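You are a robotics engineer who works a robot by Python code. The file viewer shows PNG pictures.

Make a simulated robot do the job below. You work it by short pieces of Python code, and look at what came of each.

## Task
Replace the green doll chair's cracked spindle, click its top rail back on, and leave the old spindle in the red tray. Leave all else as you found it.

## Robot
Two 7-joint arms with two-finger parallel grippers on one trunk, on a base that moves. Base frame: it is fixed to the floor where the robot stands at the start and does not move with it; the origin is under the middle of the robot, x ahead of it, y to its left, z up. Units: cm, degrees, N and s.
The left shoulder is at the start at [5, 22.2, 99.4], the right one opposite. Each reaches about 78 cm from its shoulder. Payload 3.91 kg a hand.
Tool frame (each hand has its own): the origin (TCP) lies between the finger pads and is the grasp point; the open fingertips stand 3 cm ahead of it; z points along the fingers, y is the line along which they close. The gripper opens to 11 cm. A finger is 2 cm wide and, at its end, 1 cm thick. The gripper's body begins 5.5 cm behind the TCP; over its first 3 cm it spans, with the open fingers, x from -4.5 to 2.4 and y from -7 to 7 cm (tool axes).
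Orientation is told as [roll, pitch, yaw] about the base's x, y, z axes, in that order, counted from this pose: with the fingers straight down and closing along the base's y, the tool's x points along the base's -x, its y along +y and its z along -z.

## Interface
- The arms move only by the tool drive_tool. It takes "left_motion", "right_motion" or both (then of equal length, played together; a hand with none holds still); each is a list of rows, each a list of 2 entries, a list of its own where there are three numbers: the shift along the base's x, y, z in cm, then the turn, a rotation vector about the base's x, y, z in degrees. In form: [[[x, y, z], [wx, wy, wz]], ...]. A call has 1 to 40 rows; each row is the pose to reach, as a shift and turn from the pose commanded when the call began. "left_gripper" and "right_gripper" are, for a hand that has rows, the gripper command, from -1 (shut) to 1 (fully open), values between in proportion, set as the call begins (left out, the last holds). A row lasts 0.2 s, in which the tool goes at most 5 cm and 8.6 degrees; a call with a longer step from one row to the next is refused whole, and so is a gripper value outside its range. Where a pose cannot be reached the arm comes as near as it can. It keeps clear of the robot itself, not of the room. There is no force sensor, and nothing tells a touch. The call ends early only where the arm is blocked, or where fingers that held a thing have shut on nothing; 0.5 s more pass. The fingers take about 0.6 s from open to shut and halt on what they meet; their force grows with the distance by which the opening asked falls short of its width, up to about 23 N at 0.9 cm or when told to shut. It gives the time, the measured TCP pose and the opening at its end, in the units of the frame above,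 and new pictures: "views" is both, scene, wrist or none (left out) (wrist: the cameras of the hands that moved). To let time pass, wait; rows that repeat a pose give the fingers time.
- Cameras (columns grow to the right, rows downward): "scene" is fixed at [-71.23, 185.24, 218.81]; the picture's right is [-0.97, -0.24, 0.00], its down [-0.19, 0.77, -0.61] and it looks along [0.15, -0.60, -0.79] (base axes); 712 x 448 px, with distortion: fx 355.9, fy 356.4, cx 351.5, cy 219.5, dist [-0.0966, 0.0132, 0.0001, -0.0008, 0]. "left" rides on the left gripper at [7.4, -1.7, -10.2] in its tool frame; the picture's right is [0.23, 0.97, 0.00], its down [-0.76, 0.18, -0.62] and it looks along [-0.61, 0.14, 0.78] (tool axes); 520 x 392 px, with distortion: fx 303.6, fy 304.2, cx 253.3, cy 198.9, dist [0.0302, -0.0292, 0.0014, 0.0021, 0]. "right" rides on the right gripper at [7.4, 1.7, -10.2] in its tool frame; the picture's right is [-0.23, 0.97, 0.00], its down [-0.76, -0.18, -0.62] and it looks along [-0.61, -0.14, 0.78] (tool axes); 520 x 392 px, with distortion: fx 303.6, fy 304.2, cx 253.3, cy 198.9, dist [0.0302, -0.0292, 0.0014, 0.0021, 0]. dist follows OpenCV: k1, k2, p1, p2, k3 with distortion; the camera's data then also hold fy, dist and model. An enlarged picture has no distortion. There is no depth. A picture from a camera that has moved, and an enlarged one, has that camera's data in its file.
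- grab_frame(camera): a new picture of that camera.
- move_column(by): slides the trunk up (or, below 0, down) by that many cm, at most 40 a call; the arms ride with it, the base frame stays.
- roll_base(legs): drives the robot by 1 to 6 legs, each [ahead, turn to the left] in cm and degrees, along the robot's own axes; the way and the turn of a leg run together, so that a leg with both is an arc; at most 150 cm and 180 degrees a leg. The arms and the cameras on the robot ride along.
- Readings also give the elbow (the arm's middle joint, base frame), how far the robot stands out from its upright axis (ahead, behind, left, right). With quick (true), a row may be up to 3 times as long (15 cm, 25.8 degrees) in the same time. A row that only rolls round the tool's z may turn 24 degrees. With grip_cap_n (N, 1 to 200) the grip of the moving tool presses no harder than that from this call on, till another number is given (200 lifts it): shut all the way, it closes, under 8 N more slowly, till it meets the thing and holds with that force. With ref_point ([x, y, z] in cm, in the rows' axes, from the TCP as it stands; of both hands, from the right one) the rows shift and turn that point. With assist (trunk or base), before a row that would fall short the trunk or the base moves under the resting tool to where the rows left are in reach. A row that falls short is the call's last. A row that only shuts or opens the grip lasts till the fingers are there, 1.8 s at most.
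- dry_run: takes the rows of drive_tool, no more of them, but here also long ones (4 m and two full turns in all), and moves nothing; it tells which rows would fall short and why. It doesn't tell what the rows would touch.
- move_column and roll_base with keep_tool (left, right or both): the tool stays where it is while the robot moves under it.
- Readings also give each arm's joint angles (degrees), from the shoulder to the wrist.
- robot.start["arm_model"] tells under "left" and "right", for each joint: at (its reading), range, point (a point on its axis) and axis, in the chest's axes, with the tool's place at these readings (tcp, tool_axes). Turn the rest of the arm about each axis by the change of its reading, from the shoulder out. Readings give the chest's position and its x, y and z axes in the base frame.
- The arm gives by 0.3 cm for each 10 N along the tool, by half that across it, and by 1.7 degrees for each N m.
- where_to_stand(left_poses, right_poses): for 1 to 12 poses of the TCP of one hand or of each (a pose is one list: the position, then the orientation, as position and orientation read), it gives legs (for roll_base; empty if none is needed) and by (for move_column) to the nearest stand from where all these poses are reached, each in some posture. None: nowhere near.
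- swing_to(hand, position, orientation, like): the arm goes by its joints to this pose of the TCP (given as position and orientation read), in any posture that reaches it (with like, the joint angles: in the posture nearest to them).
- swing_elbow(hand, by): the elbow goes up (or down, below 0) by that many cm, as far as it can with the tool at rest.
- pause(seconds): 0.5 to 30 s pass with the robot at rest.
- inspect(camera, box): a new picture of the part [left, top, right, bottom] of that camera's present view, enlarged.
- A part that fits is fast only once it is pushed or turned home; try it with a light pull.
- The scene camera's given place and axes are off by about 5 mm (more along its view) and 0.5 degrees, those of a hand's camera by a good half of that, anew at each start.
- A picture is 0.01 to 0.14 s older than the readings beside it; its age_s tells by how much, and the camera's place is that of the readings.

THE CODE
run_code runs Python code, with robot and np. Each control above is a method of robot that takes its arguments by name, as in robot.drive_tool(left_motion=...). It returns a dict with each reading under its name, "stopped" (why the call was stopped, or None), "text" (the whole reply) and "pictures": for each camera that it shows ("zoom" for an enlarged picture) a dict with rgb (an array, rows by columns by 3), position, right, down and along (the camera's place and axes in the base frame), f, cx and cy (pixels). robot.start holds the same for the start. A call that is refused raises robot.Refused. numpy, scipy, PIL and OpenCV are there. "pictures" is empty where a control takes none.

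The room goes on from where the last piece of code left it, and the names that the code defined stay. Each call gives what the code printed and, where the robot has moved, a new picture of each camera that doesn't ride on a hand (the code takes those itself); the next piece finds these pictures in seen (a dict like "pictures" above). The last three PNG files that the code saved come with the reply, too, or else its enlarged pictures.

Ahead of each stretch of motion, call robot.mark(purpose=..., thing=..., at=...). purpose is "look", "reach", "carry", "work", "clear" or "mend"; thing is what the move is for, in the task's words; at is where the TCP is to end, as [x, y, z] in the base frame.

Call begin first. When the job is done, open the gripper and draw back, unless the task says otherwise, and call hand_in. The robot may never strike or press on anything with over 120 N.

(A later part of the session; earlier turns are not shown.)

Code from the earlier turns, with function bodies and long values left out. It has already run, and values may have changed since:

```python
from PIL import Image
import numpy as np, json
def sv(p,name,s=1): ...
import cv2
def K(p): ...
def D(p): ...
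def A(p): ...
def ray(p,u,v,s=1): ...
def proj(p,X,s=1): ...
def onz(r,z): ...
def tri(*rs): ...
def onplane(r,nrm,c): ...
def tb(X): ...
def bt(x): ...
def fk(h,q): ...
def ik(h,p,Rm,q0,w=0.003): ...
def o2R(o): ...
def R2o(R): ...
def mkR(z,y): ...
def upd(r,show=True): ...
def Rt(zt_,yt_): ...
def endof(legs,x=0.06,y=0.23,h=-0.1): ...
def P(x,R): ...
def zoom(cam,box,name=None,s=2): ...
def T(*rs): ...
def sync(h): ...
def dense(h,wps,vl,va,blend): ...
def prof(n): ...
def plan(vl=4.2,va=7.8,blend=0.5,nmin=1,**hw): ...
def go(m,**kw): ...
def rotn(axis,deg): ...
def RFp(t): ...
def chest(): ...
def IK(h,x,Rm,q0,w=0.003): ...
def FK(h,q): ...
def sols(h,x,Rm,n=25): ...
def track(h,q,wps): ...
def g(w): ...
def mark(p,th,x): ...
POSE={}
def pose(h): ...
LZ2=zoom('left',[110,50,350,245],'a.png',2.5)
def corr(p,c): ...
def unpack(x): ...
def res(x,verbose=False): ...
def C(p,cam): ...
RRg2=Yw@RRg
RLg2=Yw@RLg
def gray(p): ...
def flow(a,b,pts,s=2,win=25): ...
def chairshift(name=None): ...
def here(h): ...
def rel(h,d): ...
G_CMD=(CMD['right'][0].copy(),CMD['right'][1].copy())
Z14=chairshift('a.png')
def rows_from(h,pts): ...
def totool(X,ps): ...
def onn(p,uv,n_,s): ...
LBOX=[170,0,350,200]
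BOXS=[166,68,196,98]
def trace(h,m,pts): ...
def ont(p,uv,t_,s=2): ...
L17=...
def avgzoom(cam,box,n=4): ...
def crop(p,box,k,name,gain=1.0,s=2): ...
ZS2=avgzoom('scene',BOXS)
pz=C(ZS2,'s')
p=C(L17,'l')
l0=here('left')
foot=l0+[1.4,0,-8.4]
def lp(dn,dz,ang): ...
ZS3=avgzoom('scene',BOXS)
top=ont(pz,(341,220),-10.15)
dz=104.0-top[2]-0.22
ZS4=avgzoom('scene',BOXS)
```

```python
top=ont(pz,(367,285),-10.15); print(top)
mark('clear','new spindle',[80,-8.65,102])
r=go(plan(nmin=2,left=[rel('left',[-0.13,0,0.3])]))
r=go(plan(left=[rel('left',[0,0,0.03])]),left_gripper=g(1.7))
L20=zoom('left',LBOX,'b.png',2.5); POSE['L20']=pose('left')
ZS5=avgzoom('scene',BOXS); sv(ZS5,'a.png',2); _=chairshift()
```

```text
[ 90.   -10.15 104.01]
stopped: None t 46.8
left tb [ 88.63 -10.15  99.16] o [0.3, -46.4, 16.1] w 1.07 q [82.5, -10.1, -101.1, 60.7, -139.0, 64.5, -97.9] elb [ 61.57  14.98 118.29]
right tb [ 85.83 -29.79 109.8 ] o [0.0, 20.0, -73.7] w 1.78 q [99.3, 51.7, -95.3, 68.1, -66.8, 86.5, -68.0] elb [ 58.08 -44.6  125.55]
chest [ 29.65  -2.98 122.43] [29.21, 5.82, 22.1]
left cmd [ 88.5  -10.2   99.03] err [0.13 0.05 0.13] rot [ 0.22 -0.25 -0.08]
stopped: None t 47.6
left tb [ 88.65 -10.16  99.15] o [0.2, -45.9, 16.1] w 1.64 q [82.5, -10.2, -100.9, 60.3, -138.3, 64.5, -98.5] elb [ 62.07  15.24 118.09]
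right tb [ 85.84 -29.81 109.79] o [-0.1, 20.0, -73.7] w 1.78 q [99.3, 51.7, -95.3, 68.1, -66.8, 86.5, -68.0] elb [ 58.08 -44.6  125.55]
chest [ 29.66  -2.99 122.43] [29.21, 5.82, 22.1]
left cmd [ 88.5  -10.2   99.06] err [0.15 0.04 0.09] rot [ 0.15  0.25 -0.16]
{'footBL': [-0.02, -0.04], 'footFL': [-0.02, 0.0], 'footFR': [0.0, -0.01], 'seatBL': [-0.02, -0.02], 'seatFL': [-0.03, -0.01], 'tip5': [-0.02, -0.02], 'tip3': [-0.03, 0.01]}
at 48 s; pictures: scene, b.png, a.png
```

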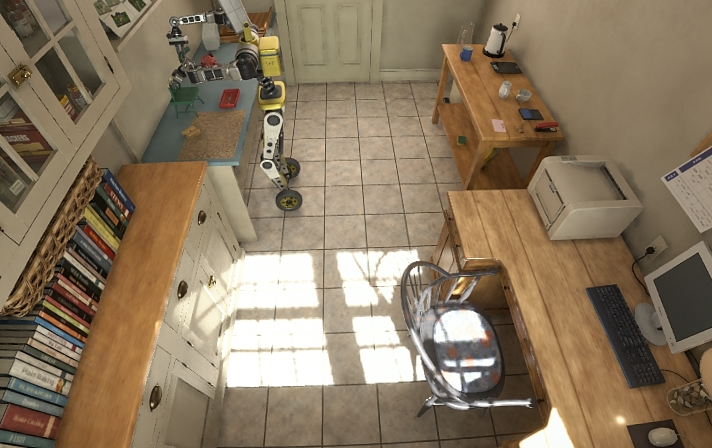

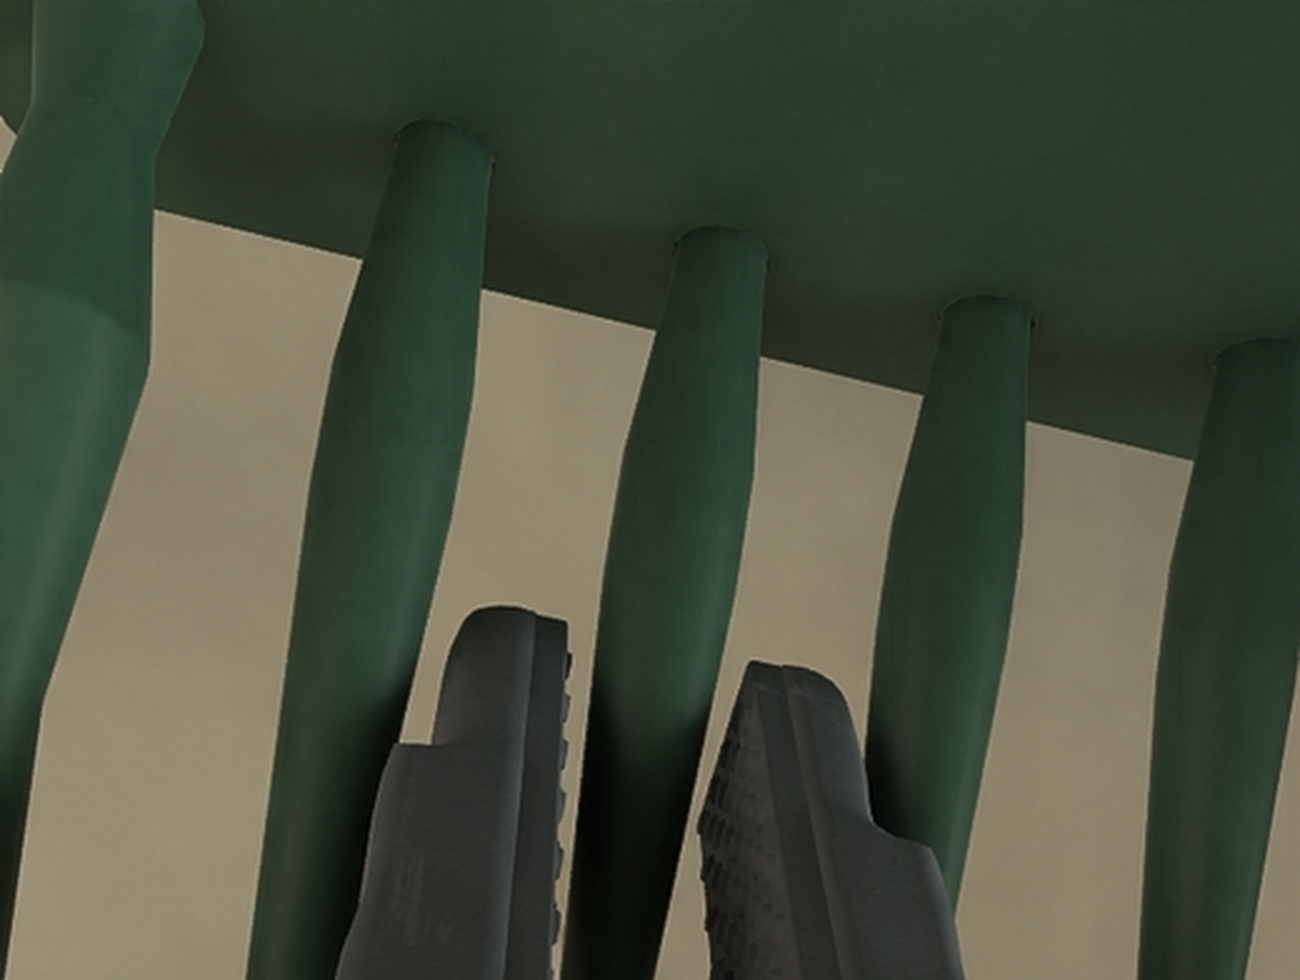

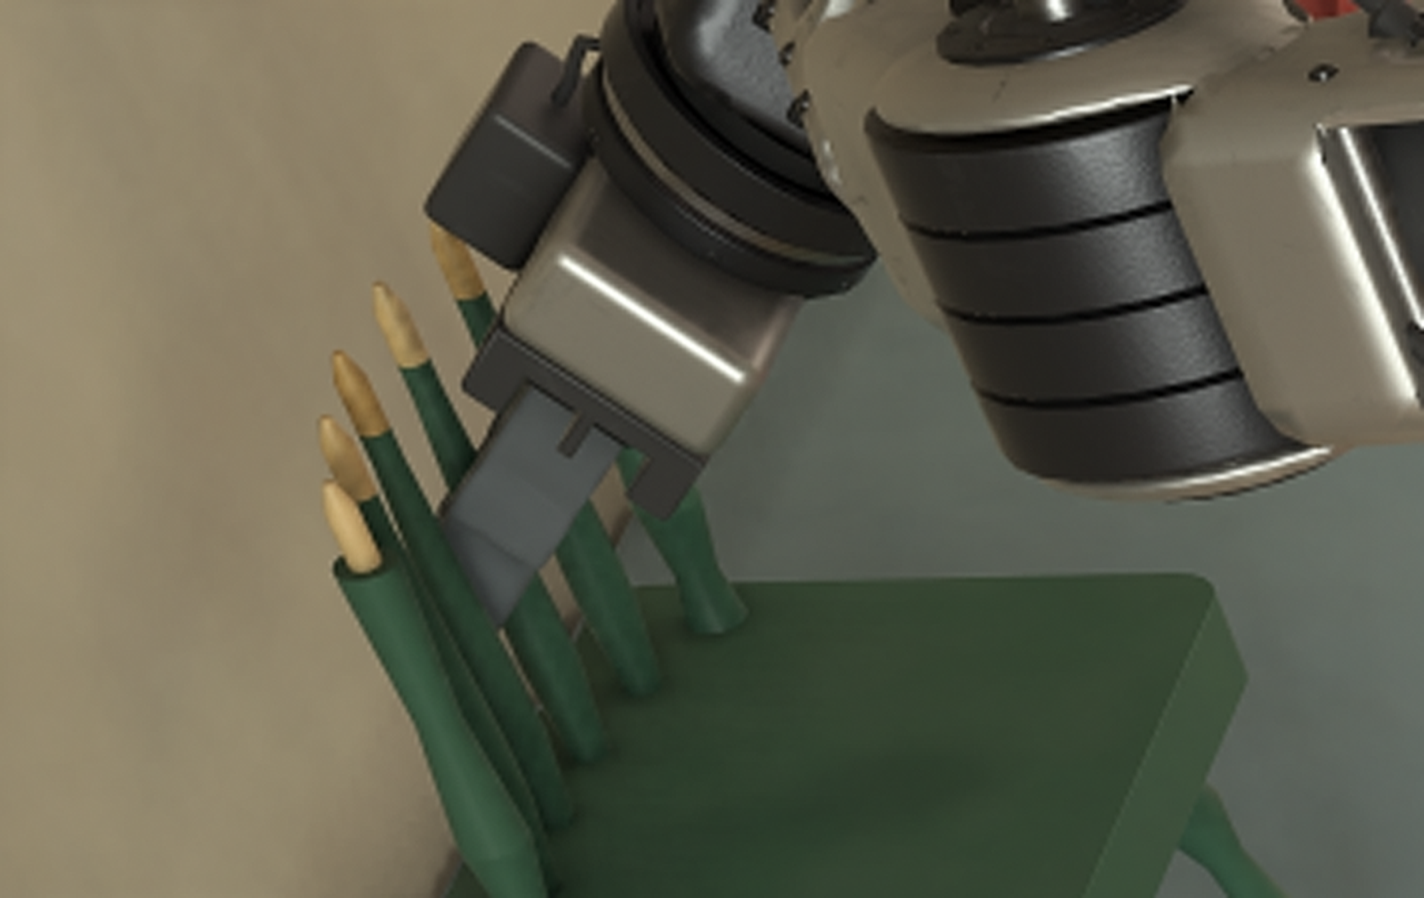

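```python
mark('clear','new spindle',[75,-8.65,103])
r=go(plan(vl=2.2,left=[rel('left',[-4.2,0,0.8])]))
ZS6=avgzoom('scene',BOXS); print(flow(ZS5,ZS6,[(390,310),(350,375),(335,440),(345,510)],win=15)*232/ZS6['f'])
g0=tb(G_CMD[0])+[-0.02,0,0]
m=plan(blend=0.8,right=[(g0+[-0.2,-2,4.9],RRg2),(g0+[0,0,4.2],RRg2),(g0+[0,0,2.3],RRg2)],left=[([75,-8.65,103],RLg2)],nmin=11)
trace('right',m,[[0,0,0]])
tx=robot.dry_run(**m)['text']; print(tx)
if tx.startswith('every'):
    mark('carry','top rail',g0)
    r=go(m,left_gripper=1)
    L21=zoom('left',[110,35,370,245],'b.png',2.5); POSE['L21']=pose('left')
    ZS7=avgzoom('scene',BOXS); sv(ZS7,'a.png',2)
    R7=zoom('right',[70,0,330,196],'c.png'); POSE['R7']=pose('right')
```

```text
stopped: None t 48.5
left tb [ 84.43 -10.17  99.99] o [0.2, -46.0, 16.1] w 1.64 q [84.3, -6.4, -101.5, 74.3, -140.0, 71.7, -91.1] elb [ 62.18  17.24 119.06]
right tb [ 85.84 -29.81 109.78] o [-0.1, 20.0, -73.7] w 1.78 q [99.3, 51.7, -95.3, 68.1, -66.8, 86.5, -68.0] elb [ 58.08 -44.6  125.55]
chest [ 29.66  -2.99 122.43] [29.21, 5.82, 22.1]
left cmd [ 84.3  -10.2   99.86] err [0.13 0.03 0.13] rot [ 0.15  0.15 -0.16]
[[-0.04 -0.5 ]
 [ 0.34  0.24]
 [ 0.   -0.07]
 [-0.   -0.01]]
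[ 86.1 -29.4 109.8]
[ 86.4 -27.8 109.8]
[ 86.9 -25.1 109.8]
[ 87.4 -22.5 109.8]
[ 88.  -19.8 109.7]
[ 88.5 -17.1 109.7]
[ 89.  -14.5 109.6]
[ 89.4 -12.1 109.1]
[ 89.8 -10.2 108.2]
[ 89.9  -9.2 107.3]
[ 89.9  -8.9 107. ]
every row is in reach
stopped: None t 51.1
left tb [ 75.08  -8.64 103.08] o [0.0, -48.3, 16.6] w 11.02 q [87.8, -0.9, -100.5, 100.8, -141.9, 88.4, -78.0] elb [ 62.48  19.83 120.84]
right tb [ 90.01  -8.84 106.83] o [0.0, 20.2, -73.7] w 1.78 q [95.5, 21.3, -96.2, 53.4, -67.2, 77.7, -54.4] elb [ 65.62 -30.98 124.89]
chest [ 29.67  -3.01 122.28] [29.21, 5.82, 22.1]
left cmd [ 75.    -8.65 103.  ] err [0.08 0.01 0.08] rot [-0.  -0.3  0.2]
right cmd [ 89.94  -8.95 107.05] err [ 0.07  0.11 -0.22] rot [ 0.2 -0.  -0.1]
at 51 s; pictures: scene, b.png, a.png, c.png
```

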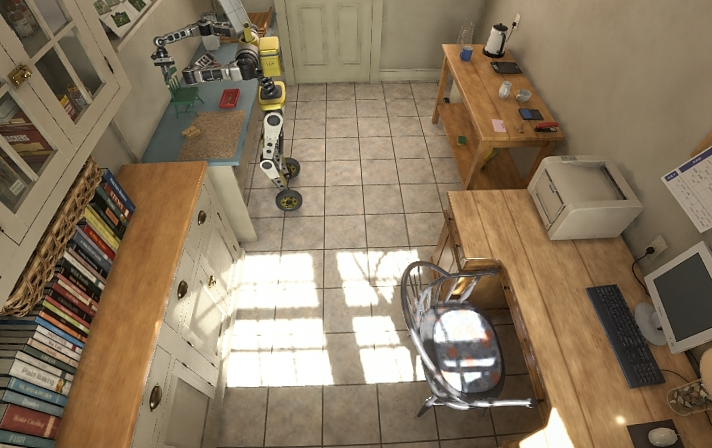

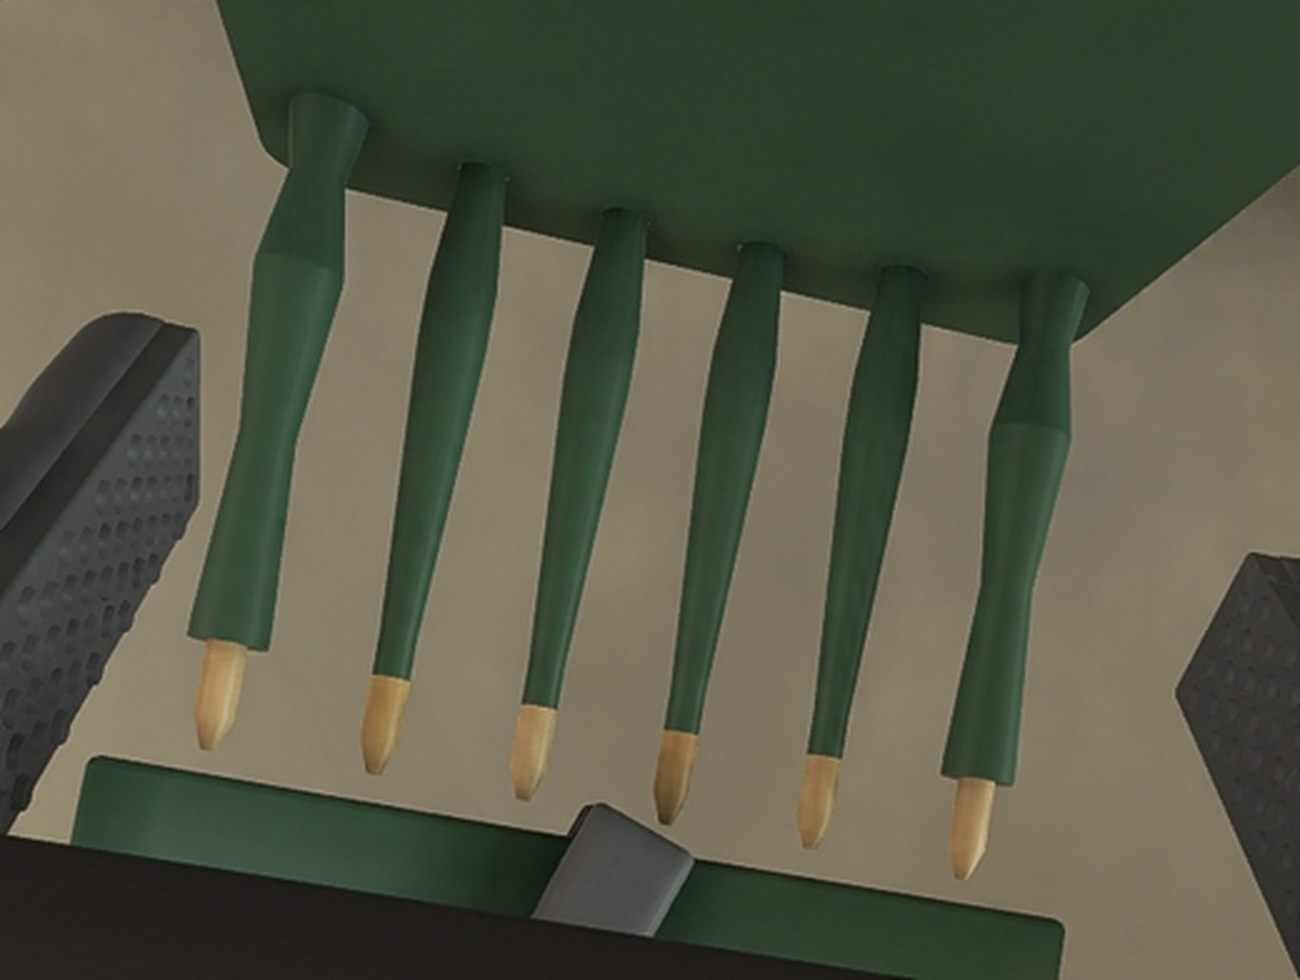

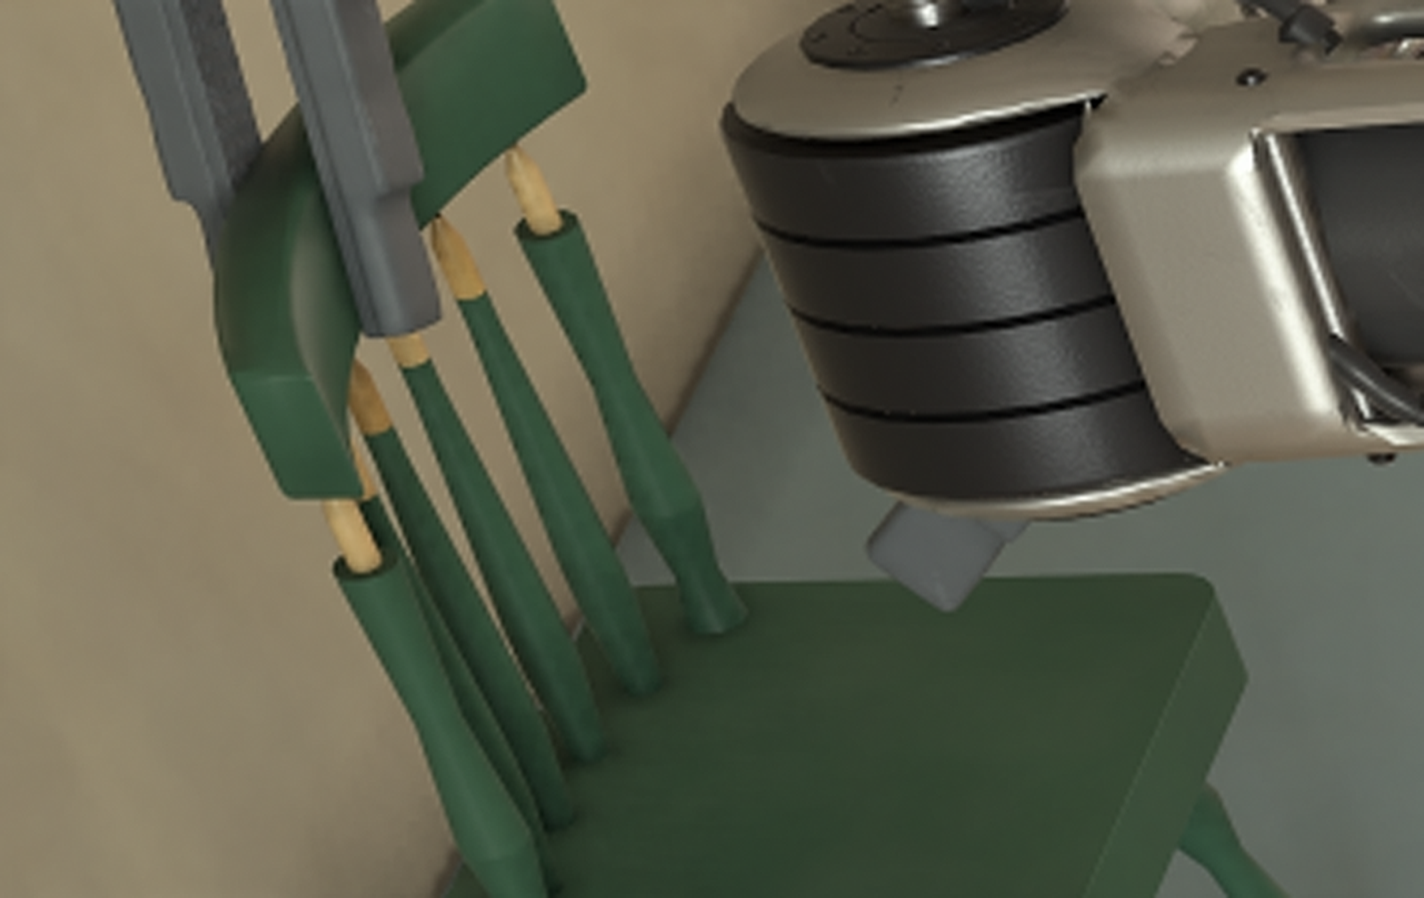

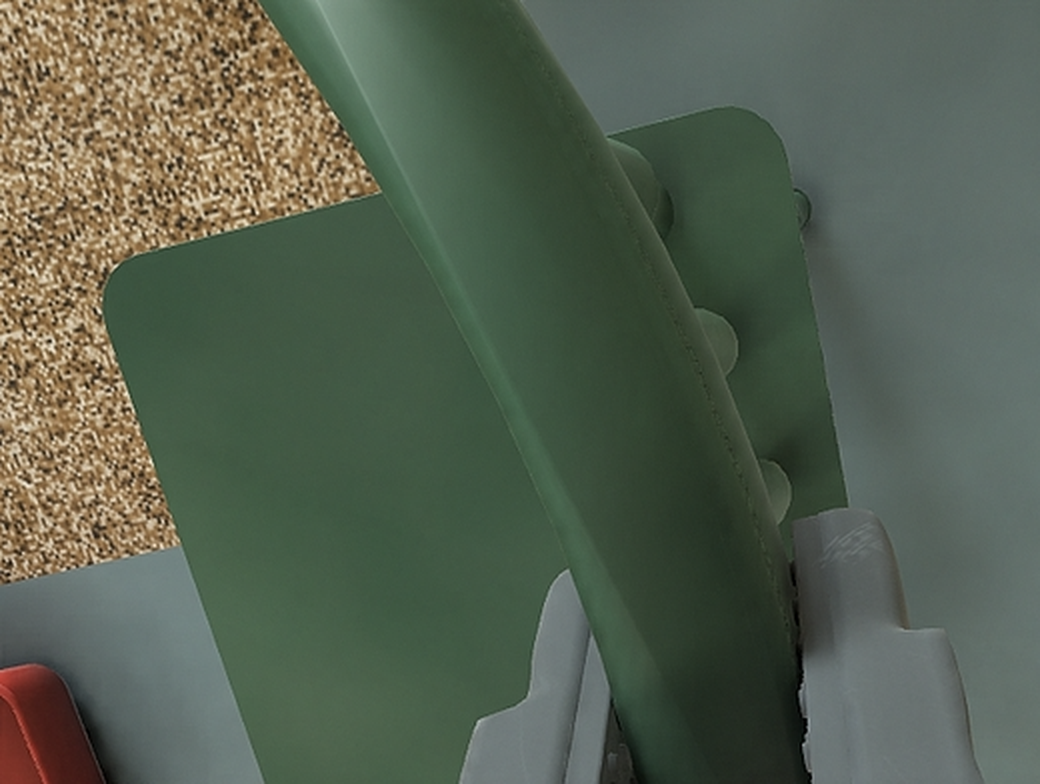

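```python
p=C(L21,'l'); ns=[88.25,89.25,89.75,89.8,89.33,88.48]
tips=[(206,749),(374,773),(524,799),(666,823),(809,847),(961,878)]; bases=[(329,113),(483,172),(626,218),(762,253),(904,274),(1056,284)]
for n_,a,b in zip(ns,tips,bases): print(onn(p,a,n_,2.5),onn(p,b,n_,2.5))
print('rail now',onn(p,(88,753),86.7,2.5),onn(p,(1066,922),87.0,2.5))
p=C(LZ2,'l'); print('rail was',onn(p,(181,584),86.73,2.5),onn(p,(1146,757),86.99,2.5),'posts',onn(p,(293,606),88.32,2.5),onn(p,(1039,738),88.48,2.5))
p=C(L21,'l'); print('posts now',onn(p,(229,641),88.25,2.5),onn(p,(978,779),88.48,2.5))
Z23=chairshift()
pz2=C(Z14,'s')
def match(a,b,uv,guess,s=2,h=10):
    ga,gb=[cv2.resize(x['rgb'].astype(np.float32),None,fx=4,fy=4,interpolation=cv2.INTER_CUBIC) for x in (a,b)]
    u,v=[int(x*4/s) for x in uv]; H=h*4; gu,gv=[int(x*4/s) for x in guess]; Rr=28
    t_=ga[v-H:v+H,u-H:u+H]; w=gb[v+gv-H-Rr:v+gv+H+Rr,u+gu-H-Rr:u+gu+H+Rr]
    sc_=cv2.matchTemplate(w,t_,cv2.TM_CCOEFF_NORMED); _,mx,_,l=cv2.minMaxLoc(sc_)
    return np.array([gu+l[0]-Rr,gv+l[1]-Rr])*s/4,mx
for nm,uv,t_ in [('L',(456,335),-0.1),('R top',(612,115),-17.1),('R bot',(638,172),-17.1)]:
    dd,mx=match(Z14,Z23,uv,(-12,-22)); print(nm,dd,round(mx,3),ont(pz2,np.array(uv)+dd,t_)-ont(pz2,uv,t_))
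```

```text
[ 88.25 -15.83 104.32] [ 88.25 -15.84  92.63]
[ 89.25 -13.02 104.22] [ 89.25 -13.06  92.59]
[ 89.75 -10.23 104.21] [ 89.75 -10.25  92.62]
[ 89.8   -7.45 104.2 ] [89.8  -7.47 92.67]
[ 89.33  -4.68 104.2 ] [89.33 -4.65 92.64]
[ 88.48  -1.86 104.31] [88.48 -1.8  92.53]
rail now [ 86.7  -17.32 104.74] [ 87.    -0.28 104.81]
rail was [ 86.73 -17.23 102.42] [ 86.99  -0.2  102.37] posts [ 88.32 -15.69 102.28] [ 88.48  -1.77 102.22]
posts now [ 88.25 -15.8  102.38] [ 88.48  -1.83 102.4 ]
{'footBL': [-0.02, -0.04], 'footFL': [-0.01, 0.0], 'footFR': [-0.0, -0.01], 'seatBL': [0.0, -0.01], 'seatFL': [-0.02, -0.01], 'tip5': [-0.02, -0.02], 'tip3': [0.01, -0.02]}
L [-16.5 -28.5] 0.997 [0.12 0.   1.21]
R top [-14. -29.] 0.995 [ 0.07 -0.    1.25]
R bot [-13.5 -28.5] 0.996 [ 0.05 -0.    1.25]
at 51 s; pictures: 318_zoom.png
```

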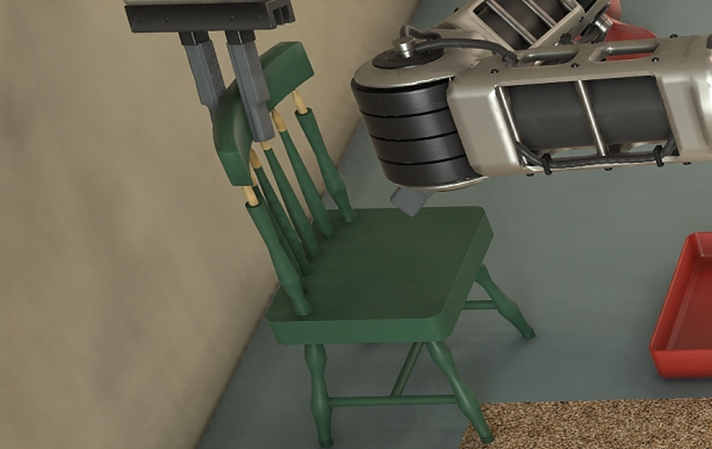

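```python
mark('work','top rail',g0)
r0=here('right')
r=go(dict(right_motion=rows_from('right',[(r0+d,RRg2) for d in [(-.07,0,-.15),(-.08,0,-.4),(-.08,0,-.7),(-.08,0,-1.0),(-.08,0,-1.3),(-.08,0,-1.5)]])))
L22=zoom('left',[110,35,370,245],'b.png',2.5)
ZS8=avgzoom('scene',BOXS,2); sv(ZS8,'a.png',2); _=chairshift()
```

```text
stopped: None t 52.5
left tb [ 75.09  -8.63 103.05] o [0.0, -48.1, 16.5] w 11.02 q [87.8, -0.9, -100.6, 100.7, -141.9, 88.4, -78.1] elb [ 62.48  19.83 120.84]
right tb [ 89.93  -8.96 105.61] o [0.0, 20.1, -73.8] w 1.78 q [94.1, 21.7, -96.5, 54.2, -67.7, 76.2, -54.4] elb [ 65.69 -31.25 123.87]
chest [ 29.67  -3.01 122.28] [29.21, 5.82, 22.1]
right cmd [ 89.86  -8.95 105.55] err [ 0.07 -0.02  0.06] rot [ 0.1 -0.  -0.2]
{'footBL': [-0.01, -0.03], 'footFL': [-0.01, 0.0], 'footFR': [0.02, 0.0], 'seatBL': [-0.0, -0.0], 'seatFL': [-0.02, -0.01], 'tip5': [-0.02, 0.01], 'tip3': [0.14, 0.09]}
at 52 s; pictures: scene, b.png, a.png
```

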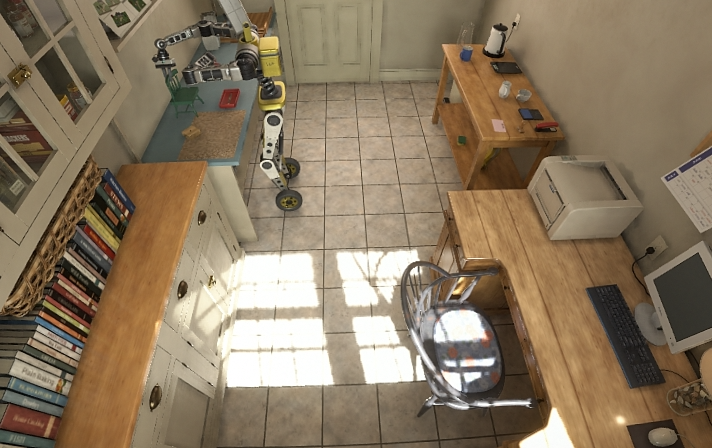

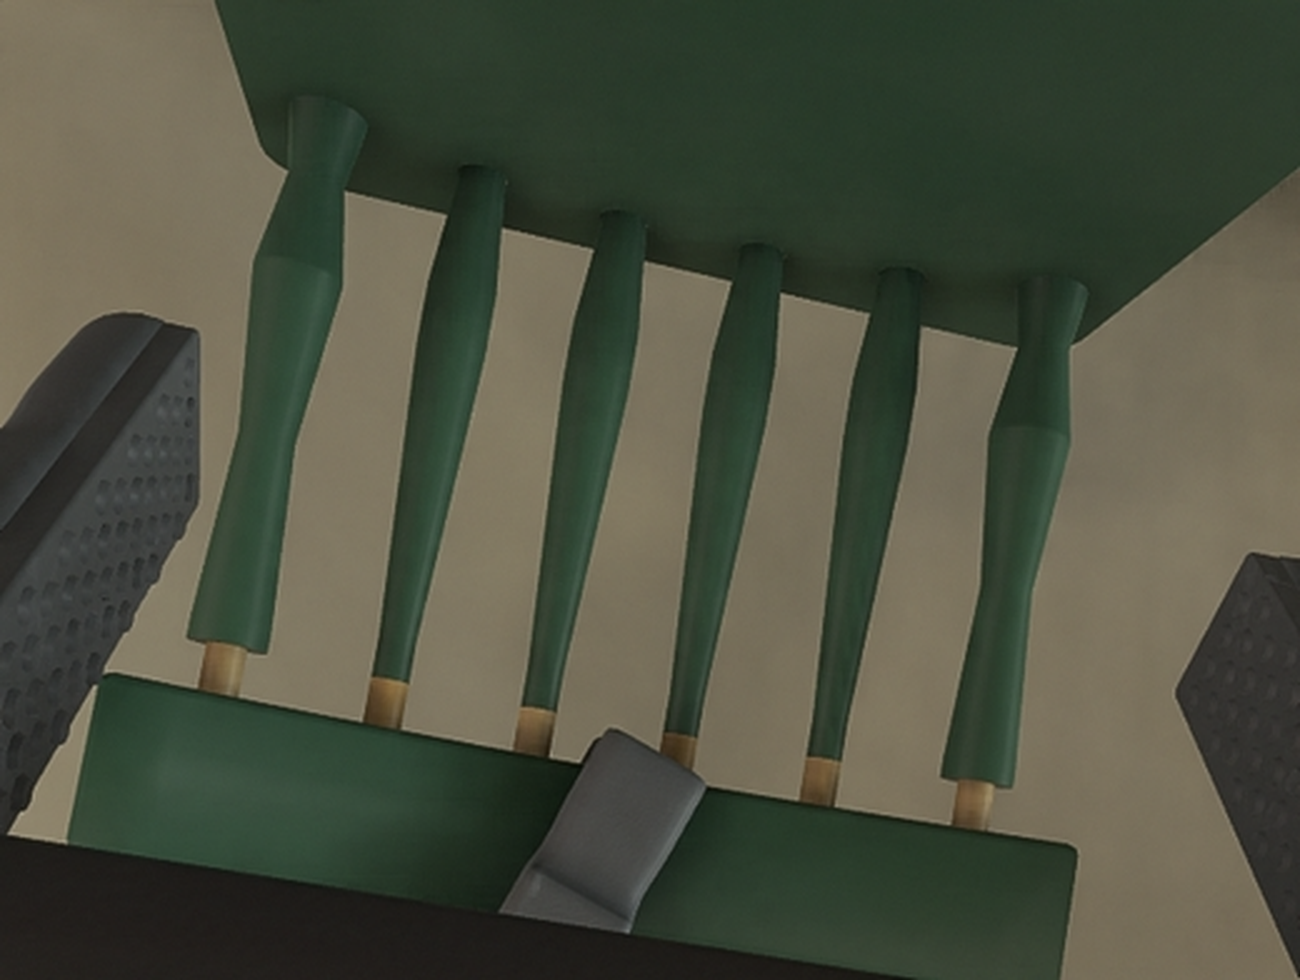

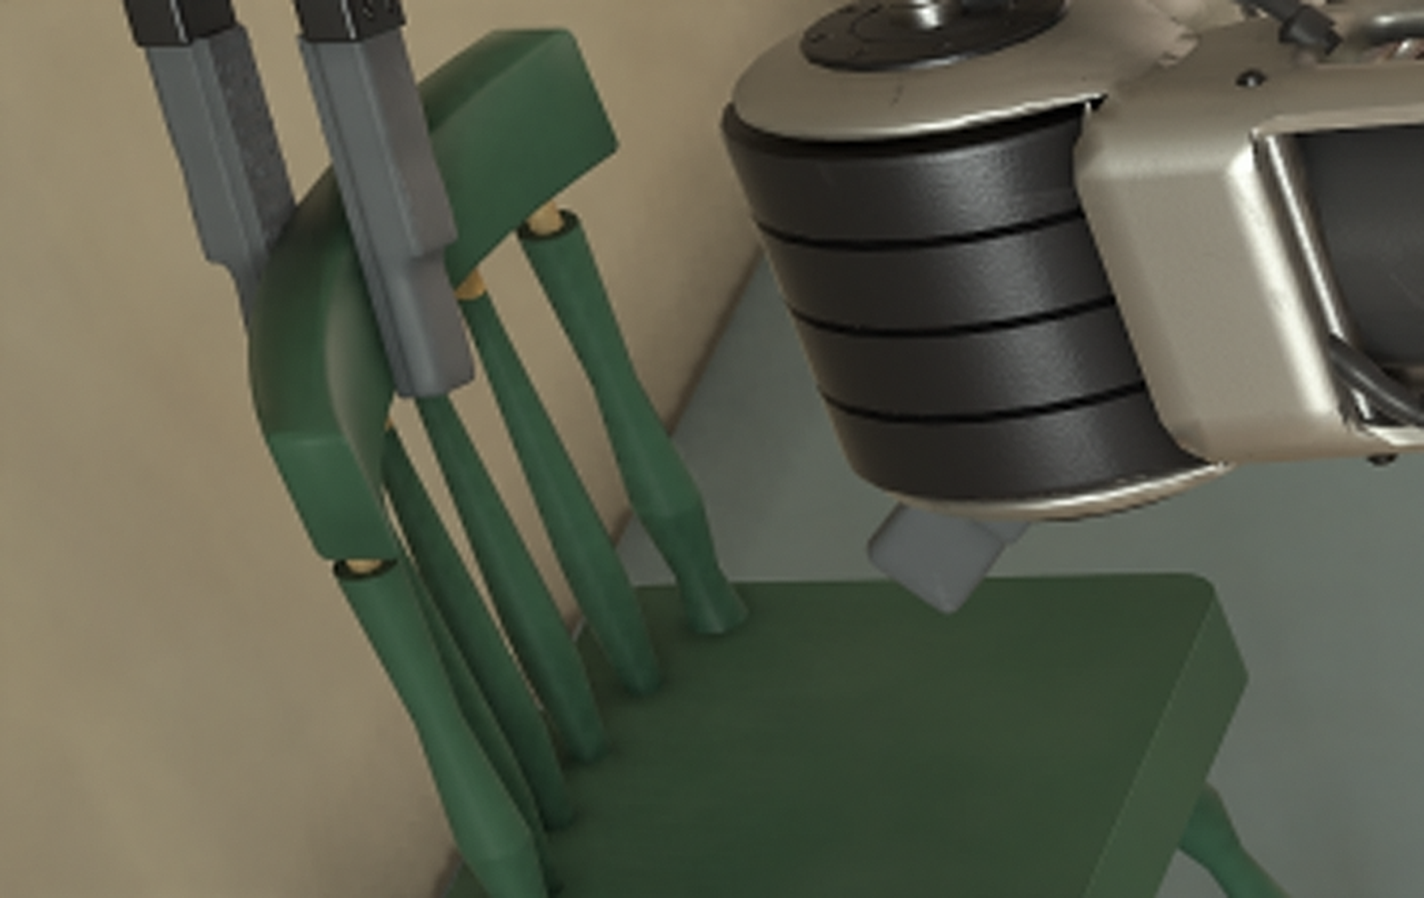

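```python
r0=here('right')
r=go(dict(right_motion=rows_from('right',[(r0+d,RRg2) for d in [(0,0,-.3),(0,0,-.65),(0,.02,-1.0),(0,.06,-1.3),(0,.09,-1.55),(0,.11,-1.7)]])))
L23=zoom('left',[110,35,370,245],'b.png',2.5)
ZS9=avgzoom('scene',BOXS,2); sv(ZS9,'a.png',2); Z24=chairshift()
R8=zoom('right',[70,0,330,196],'c.png')
```

```text
stopped: None t 53.8
left tb [ 75.02  -8.65 103.07] o [0.0, -48.3, 16.6] w 11.02 q [87.8, -0.9, -100.6, 100.7, -141.9, 88.4, -78.0] elb [ 62.48  19.83 120.84]
right tb [ 89.86  -9.   104.67] o [0.2, 20.2, -73.6] w 1.79 q [93.1, 21.5, -96.5, 53.8, -68.1, 75.4, -55.1] elb [ 65.65 -31.12 123.77]
chest [ 29.52  -3.03 122.43] [29.21, 5.82, 22.1]
right cmd [ 89.86  -8.84 103.85] err [ 0.01 -0.16  0.82] rot [ 0.2  -0.19 -0.07]
{'footBL': [-0.0, -0.03], 'footFL': [-0.0, 0.0], 'footFR': [0.04, 0.0], 'seatBL': [0.01, -0.01], 'seatFL': [-0.01, -0.0], 'tip5': [-0.04, 0.16], 'tip3': [0.51, 0.95]}
at 54 s; pictures: scene, b.png, a.png, c.png
```

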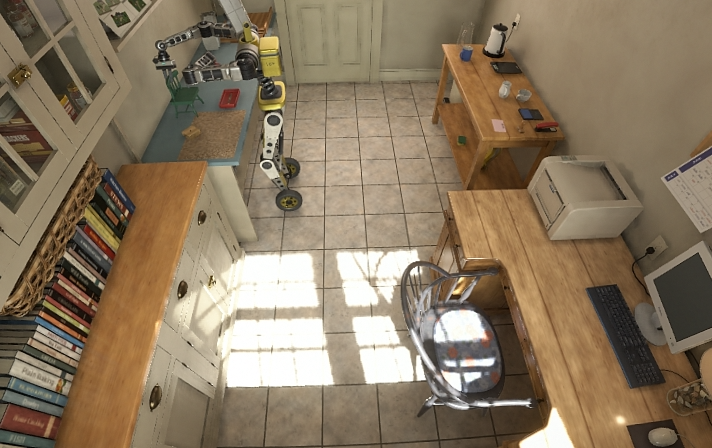

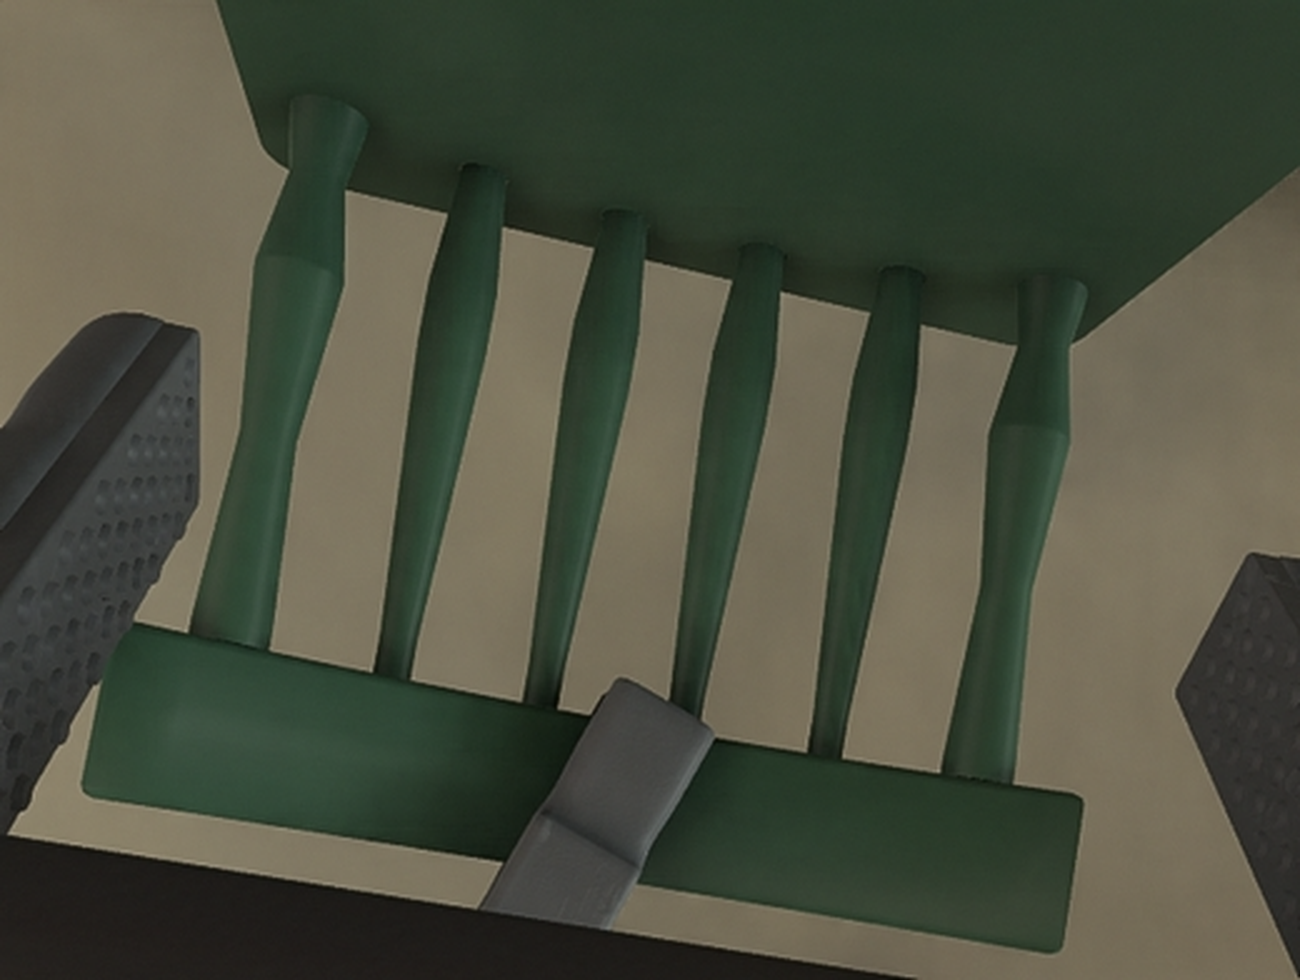

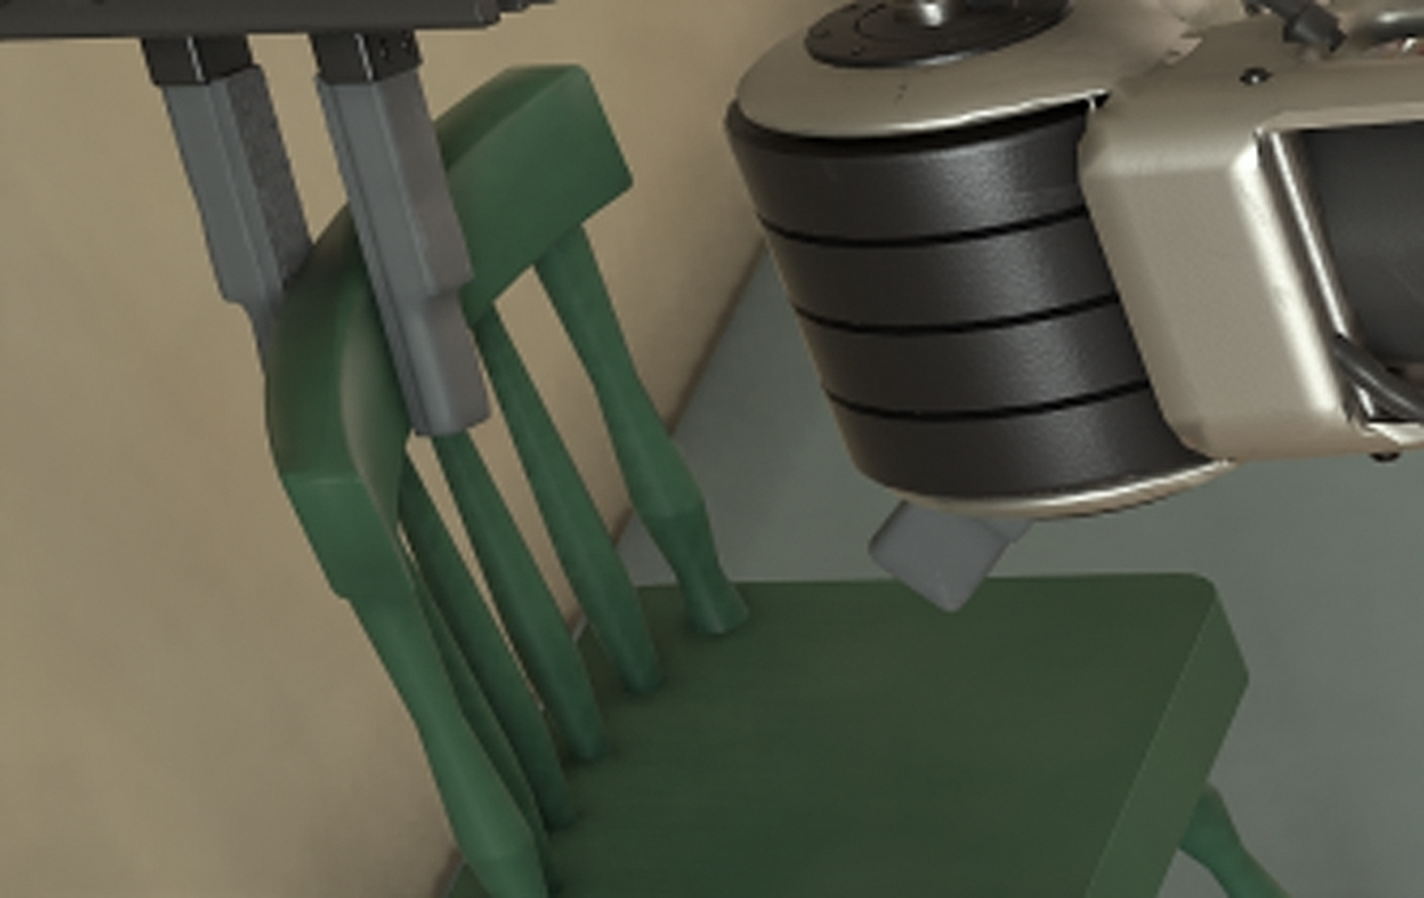

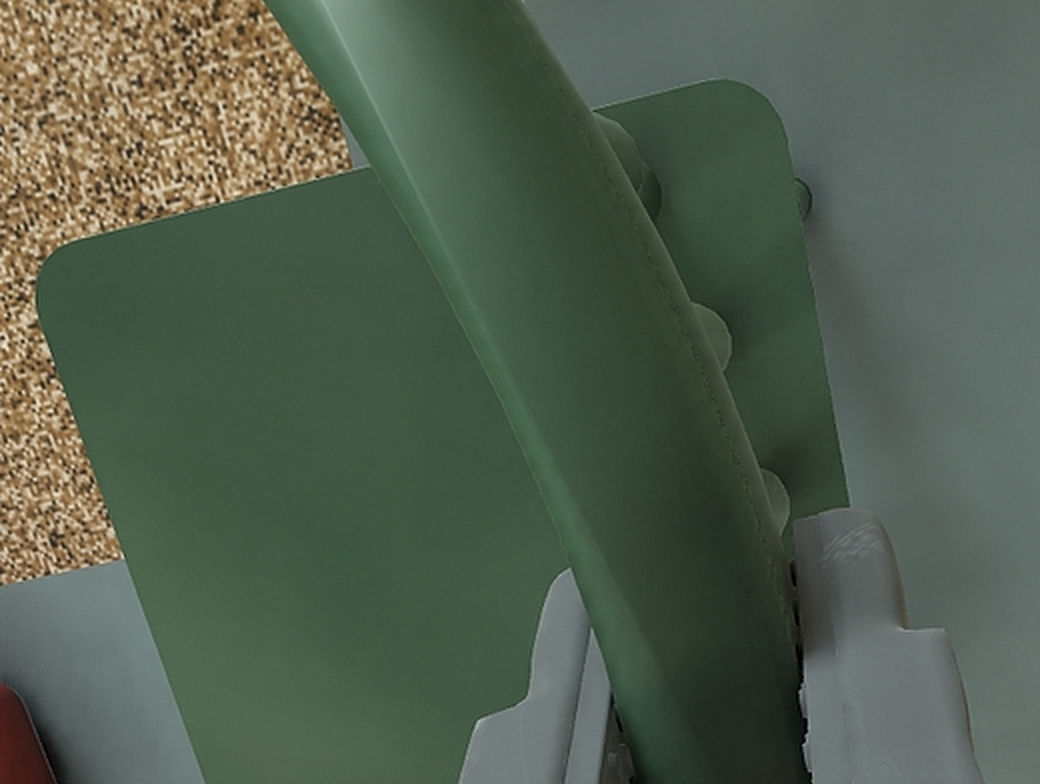

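```python
r0=here('right')
r=go(dict(right_motion=rows_from('right',[(r0+d,RRg2) for d in [(0,-.04,.35),(0,-.09,.7),(0,-.11,.95),(-.02,-.11,1.1)]])))
L24=zoom('left',[110,35,370,245],'b.png',2.5)
ZS10=avgzoom('scene',BOXS,2); sv(ZS10,'a.png',2); Z25=chairshift()
for nm,uv in [('post0 base',(329,105)),('post5 base',(1056,282)),('post0 bulge',(255,262)),('post5 bulge',(1070,432)),('rail R top',(88,790)),('rail L top',(1058,945))]:
    dd,mx=match(L23,L24,uv,(0,0),s=2.5,h=6); print(nm,dd/2.5*27/L23['f'],round(mx,3))
```

```text
stopped: None t 54.9
left tb [ 75.1   -8.63 103.06] o [0.0, -48.1, 16.6] w 11.02 q [87.9, -0.9, -100.5, 100.7, -141.8, 88.4, -78.1] elb [ 62.48  19.83 120.84]
right tb [ 89.77  -8.83 104.74] o [0.0, 20.0, -73.6] w 1.74 q [93.3, 21.8, -96.5, 54.6, -68.2, 75.4, -54.4] elb [ 65.32 -31.46 124.04]
chest [ 29.66  -3.   122.42] [29.21, 5.82, 22.1]
right cmd [ 89.84  -8.95 104.95] err [-0.07  0.12 -0.21] rot [ 0. -0.  0.]
{'footBL': [0.03, -0.0], 'footFL': [0.01, 0.03], 'footFR': [0.09, 0.02], 'seatBL': [0.04, -0.01], 'seatFL': [0.05, 0.05], 'tip5': [0.68, 1.22], 'tip3': [0.59, 0.92]}
post0 base [-0.01  0.  ] 0.939
post5 base [0.12 0.04] 0.886
post0 bulge [0.02 0.04] 0.995
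post5 bulge [0.12 0.04] 0.996
rail R top [0.01 0.12] 0.995
rail L top [0.15 0.09] 0.992
at 55 s; pictures: scene, b.png, a.png
```

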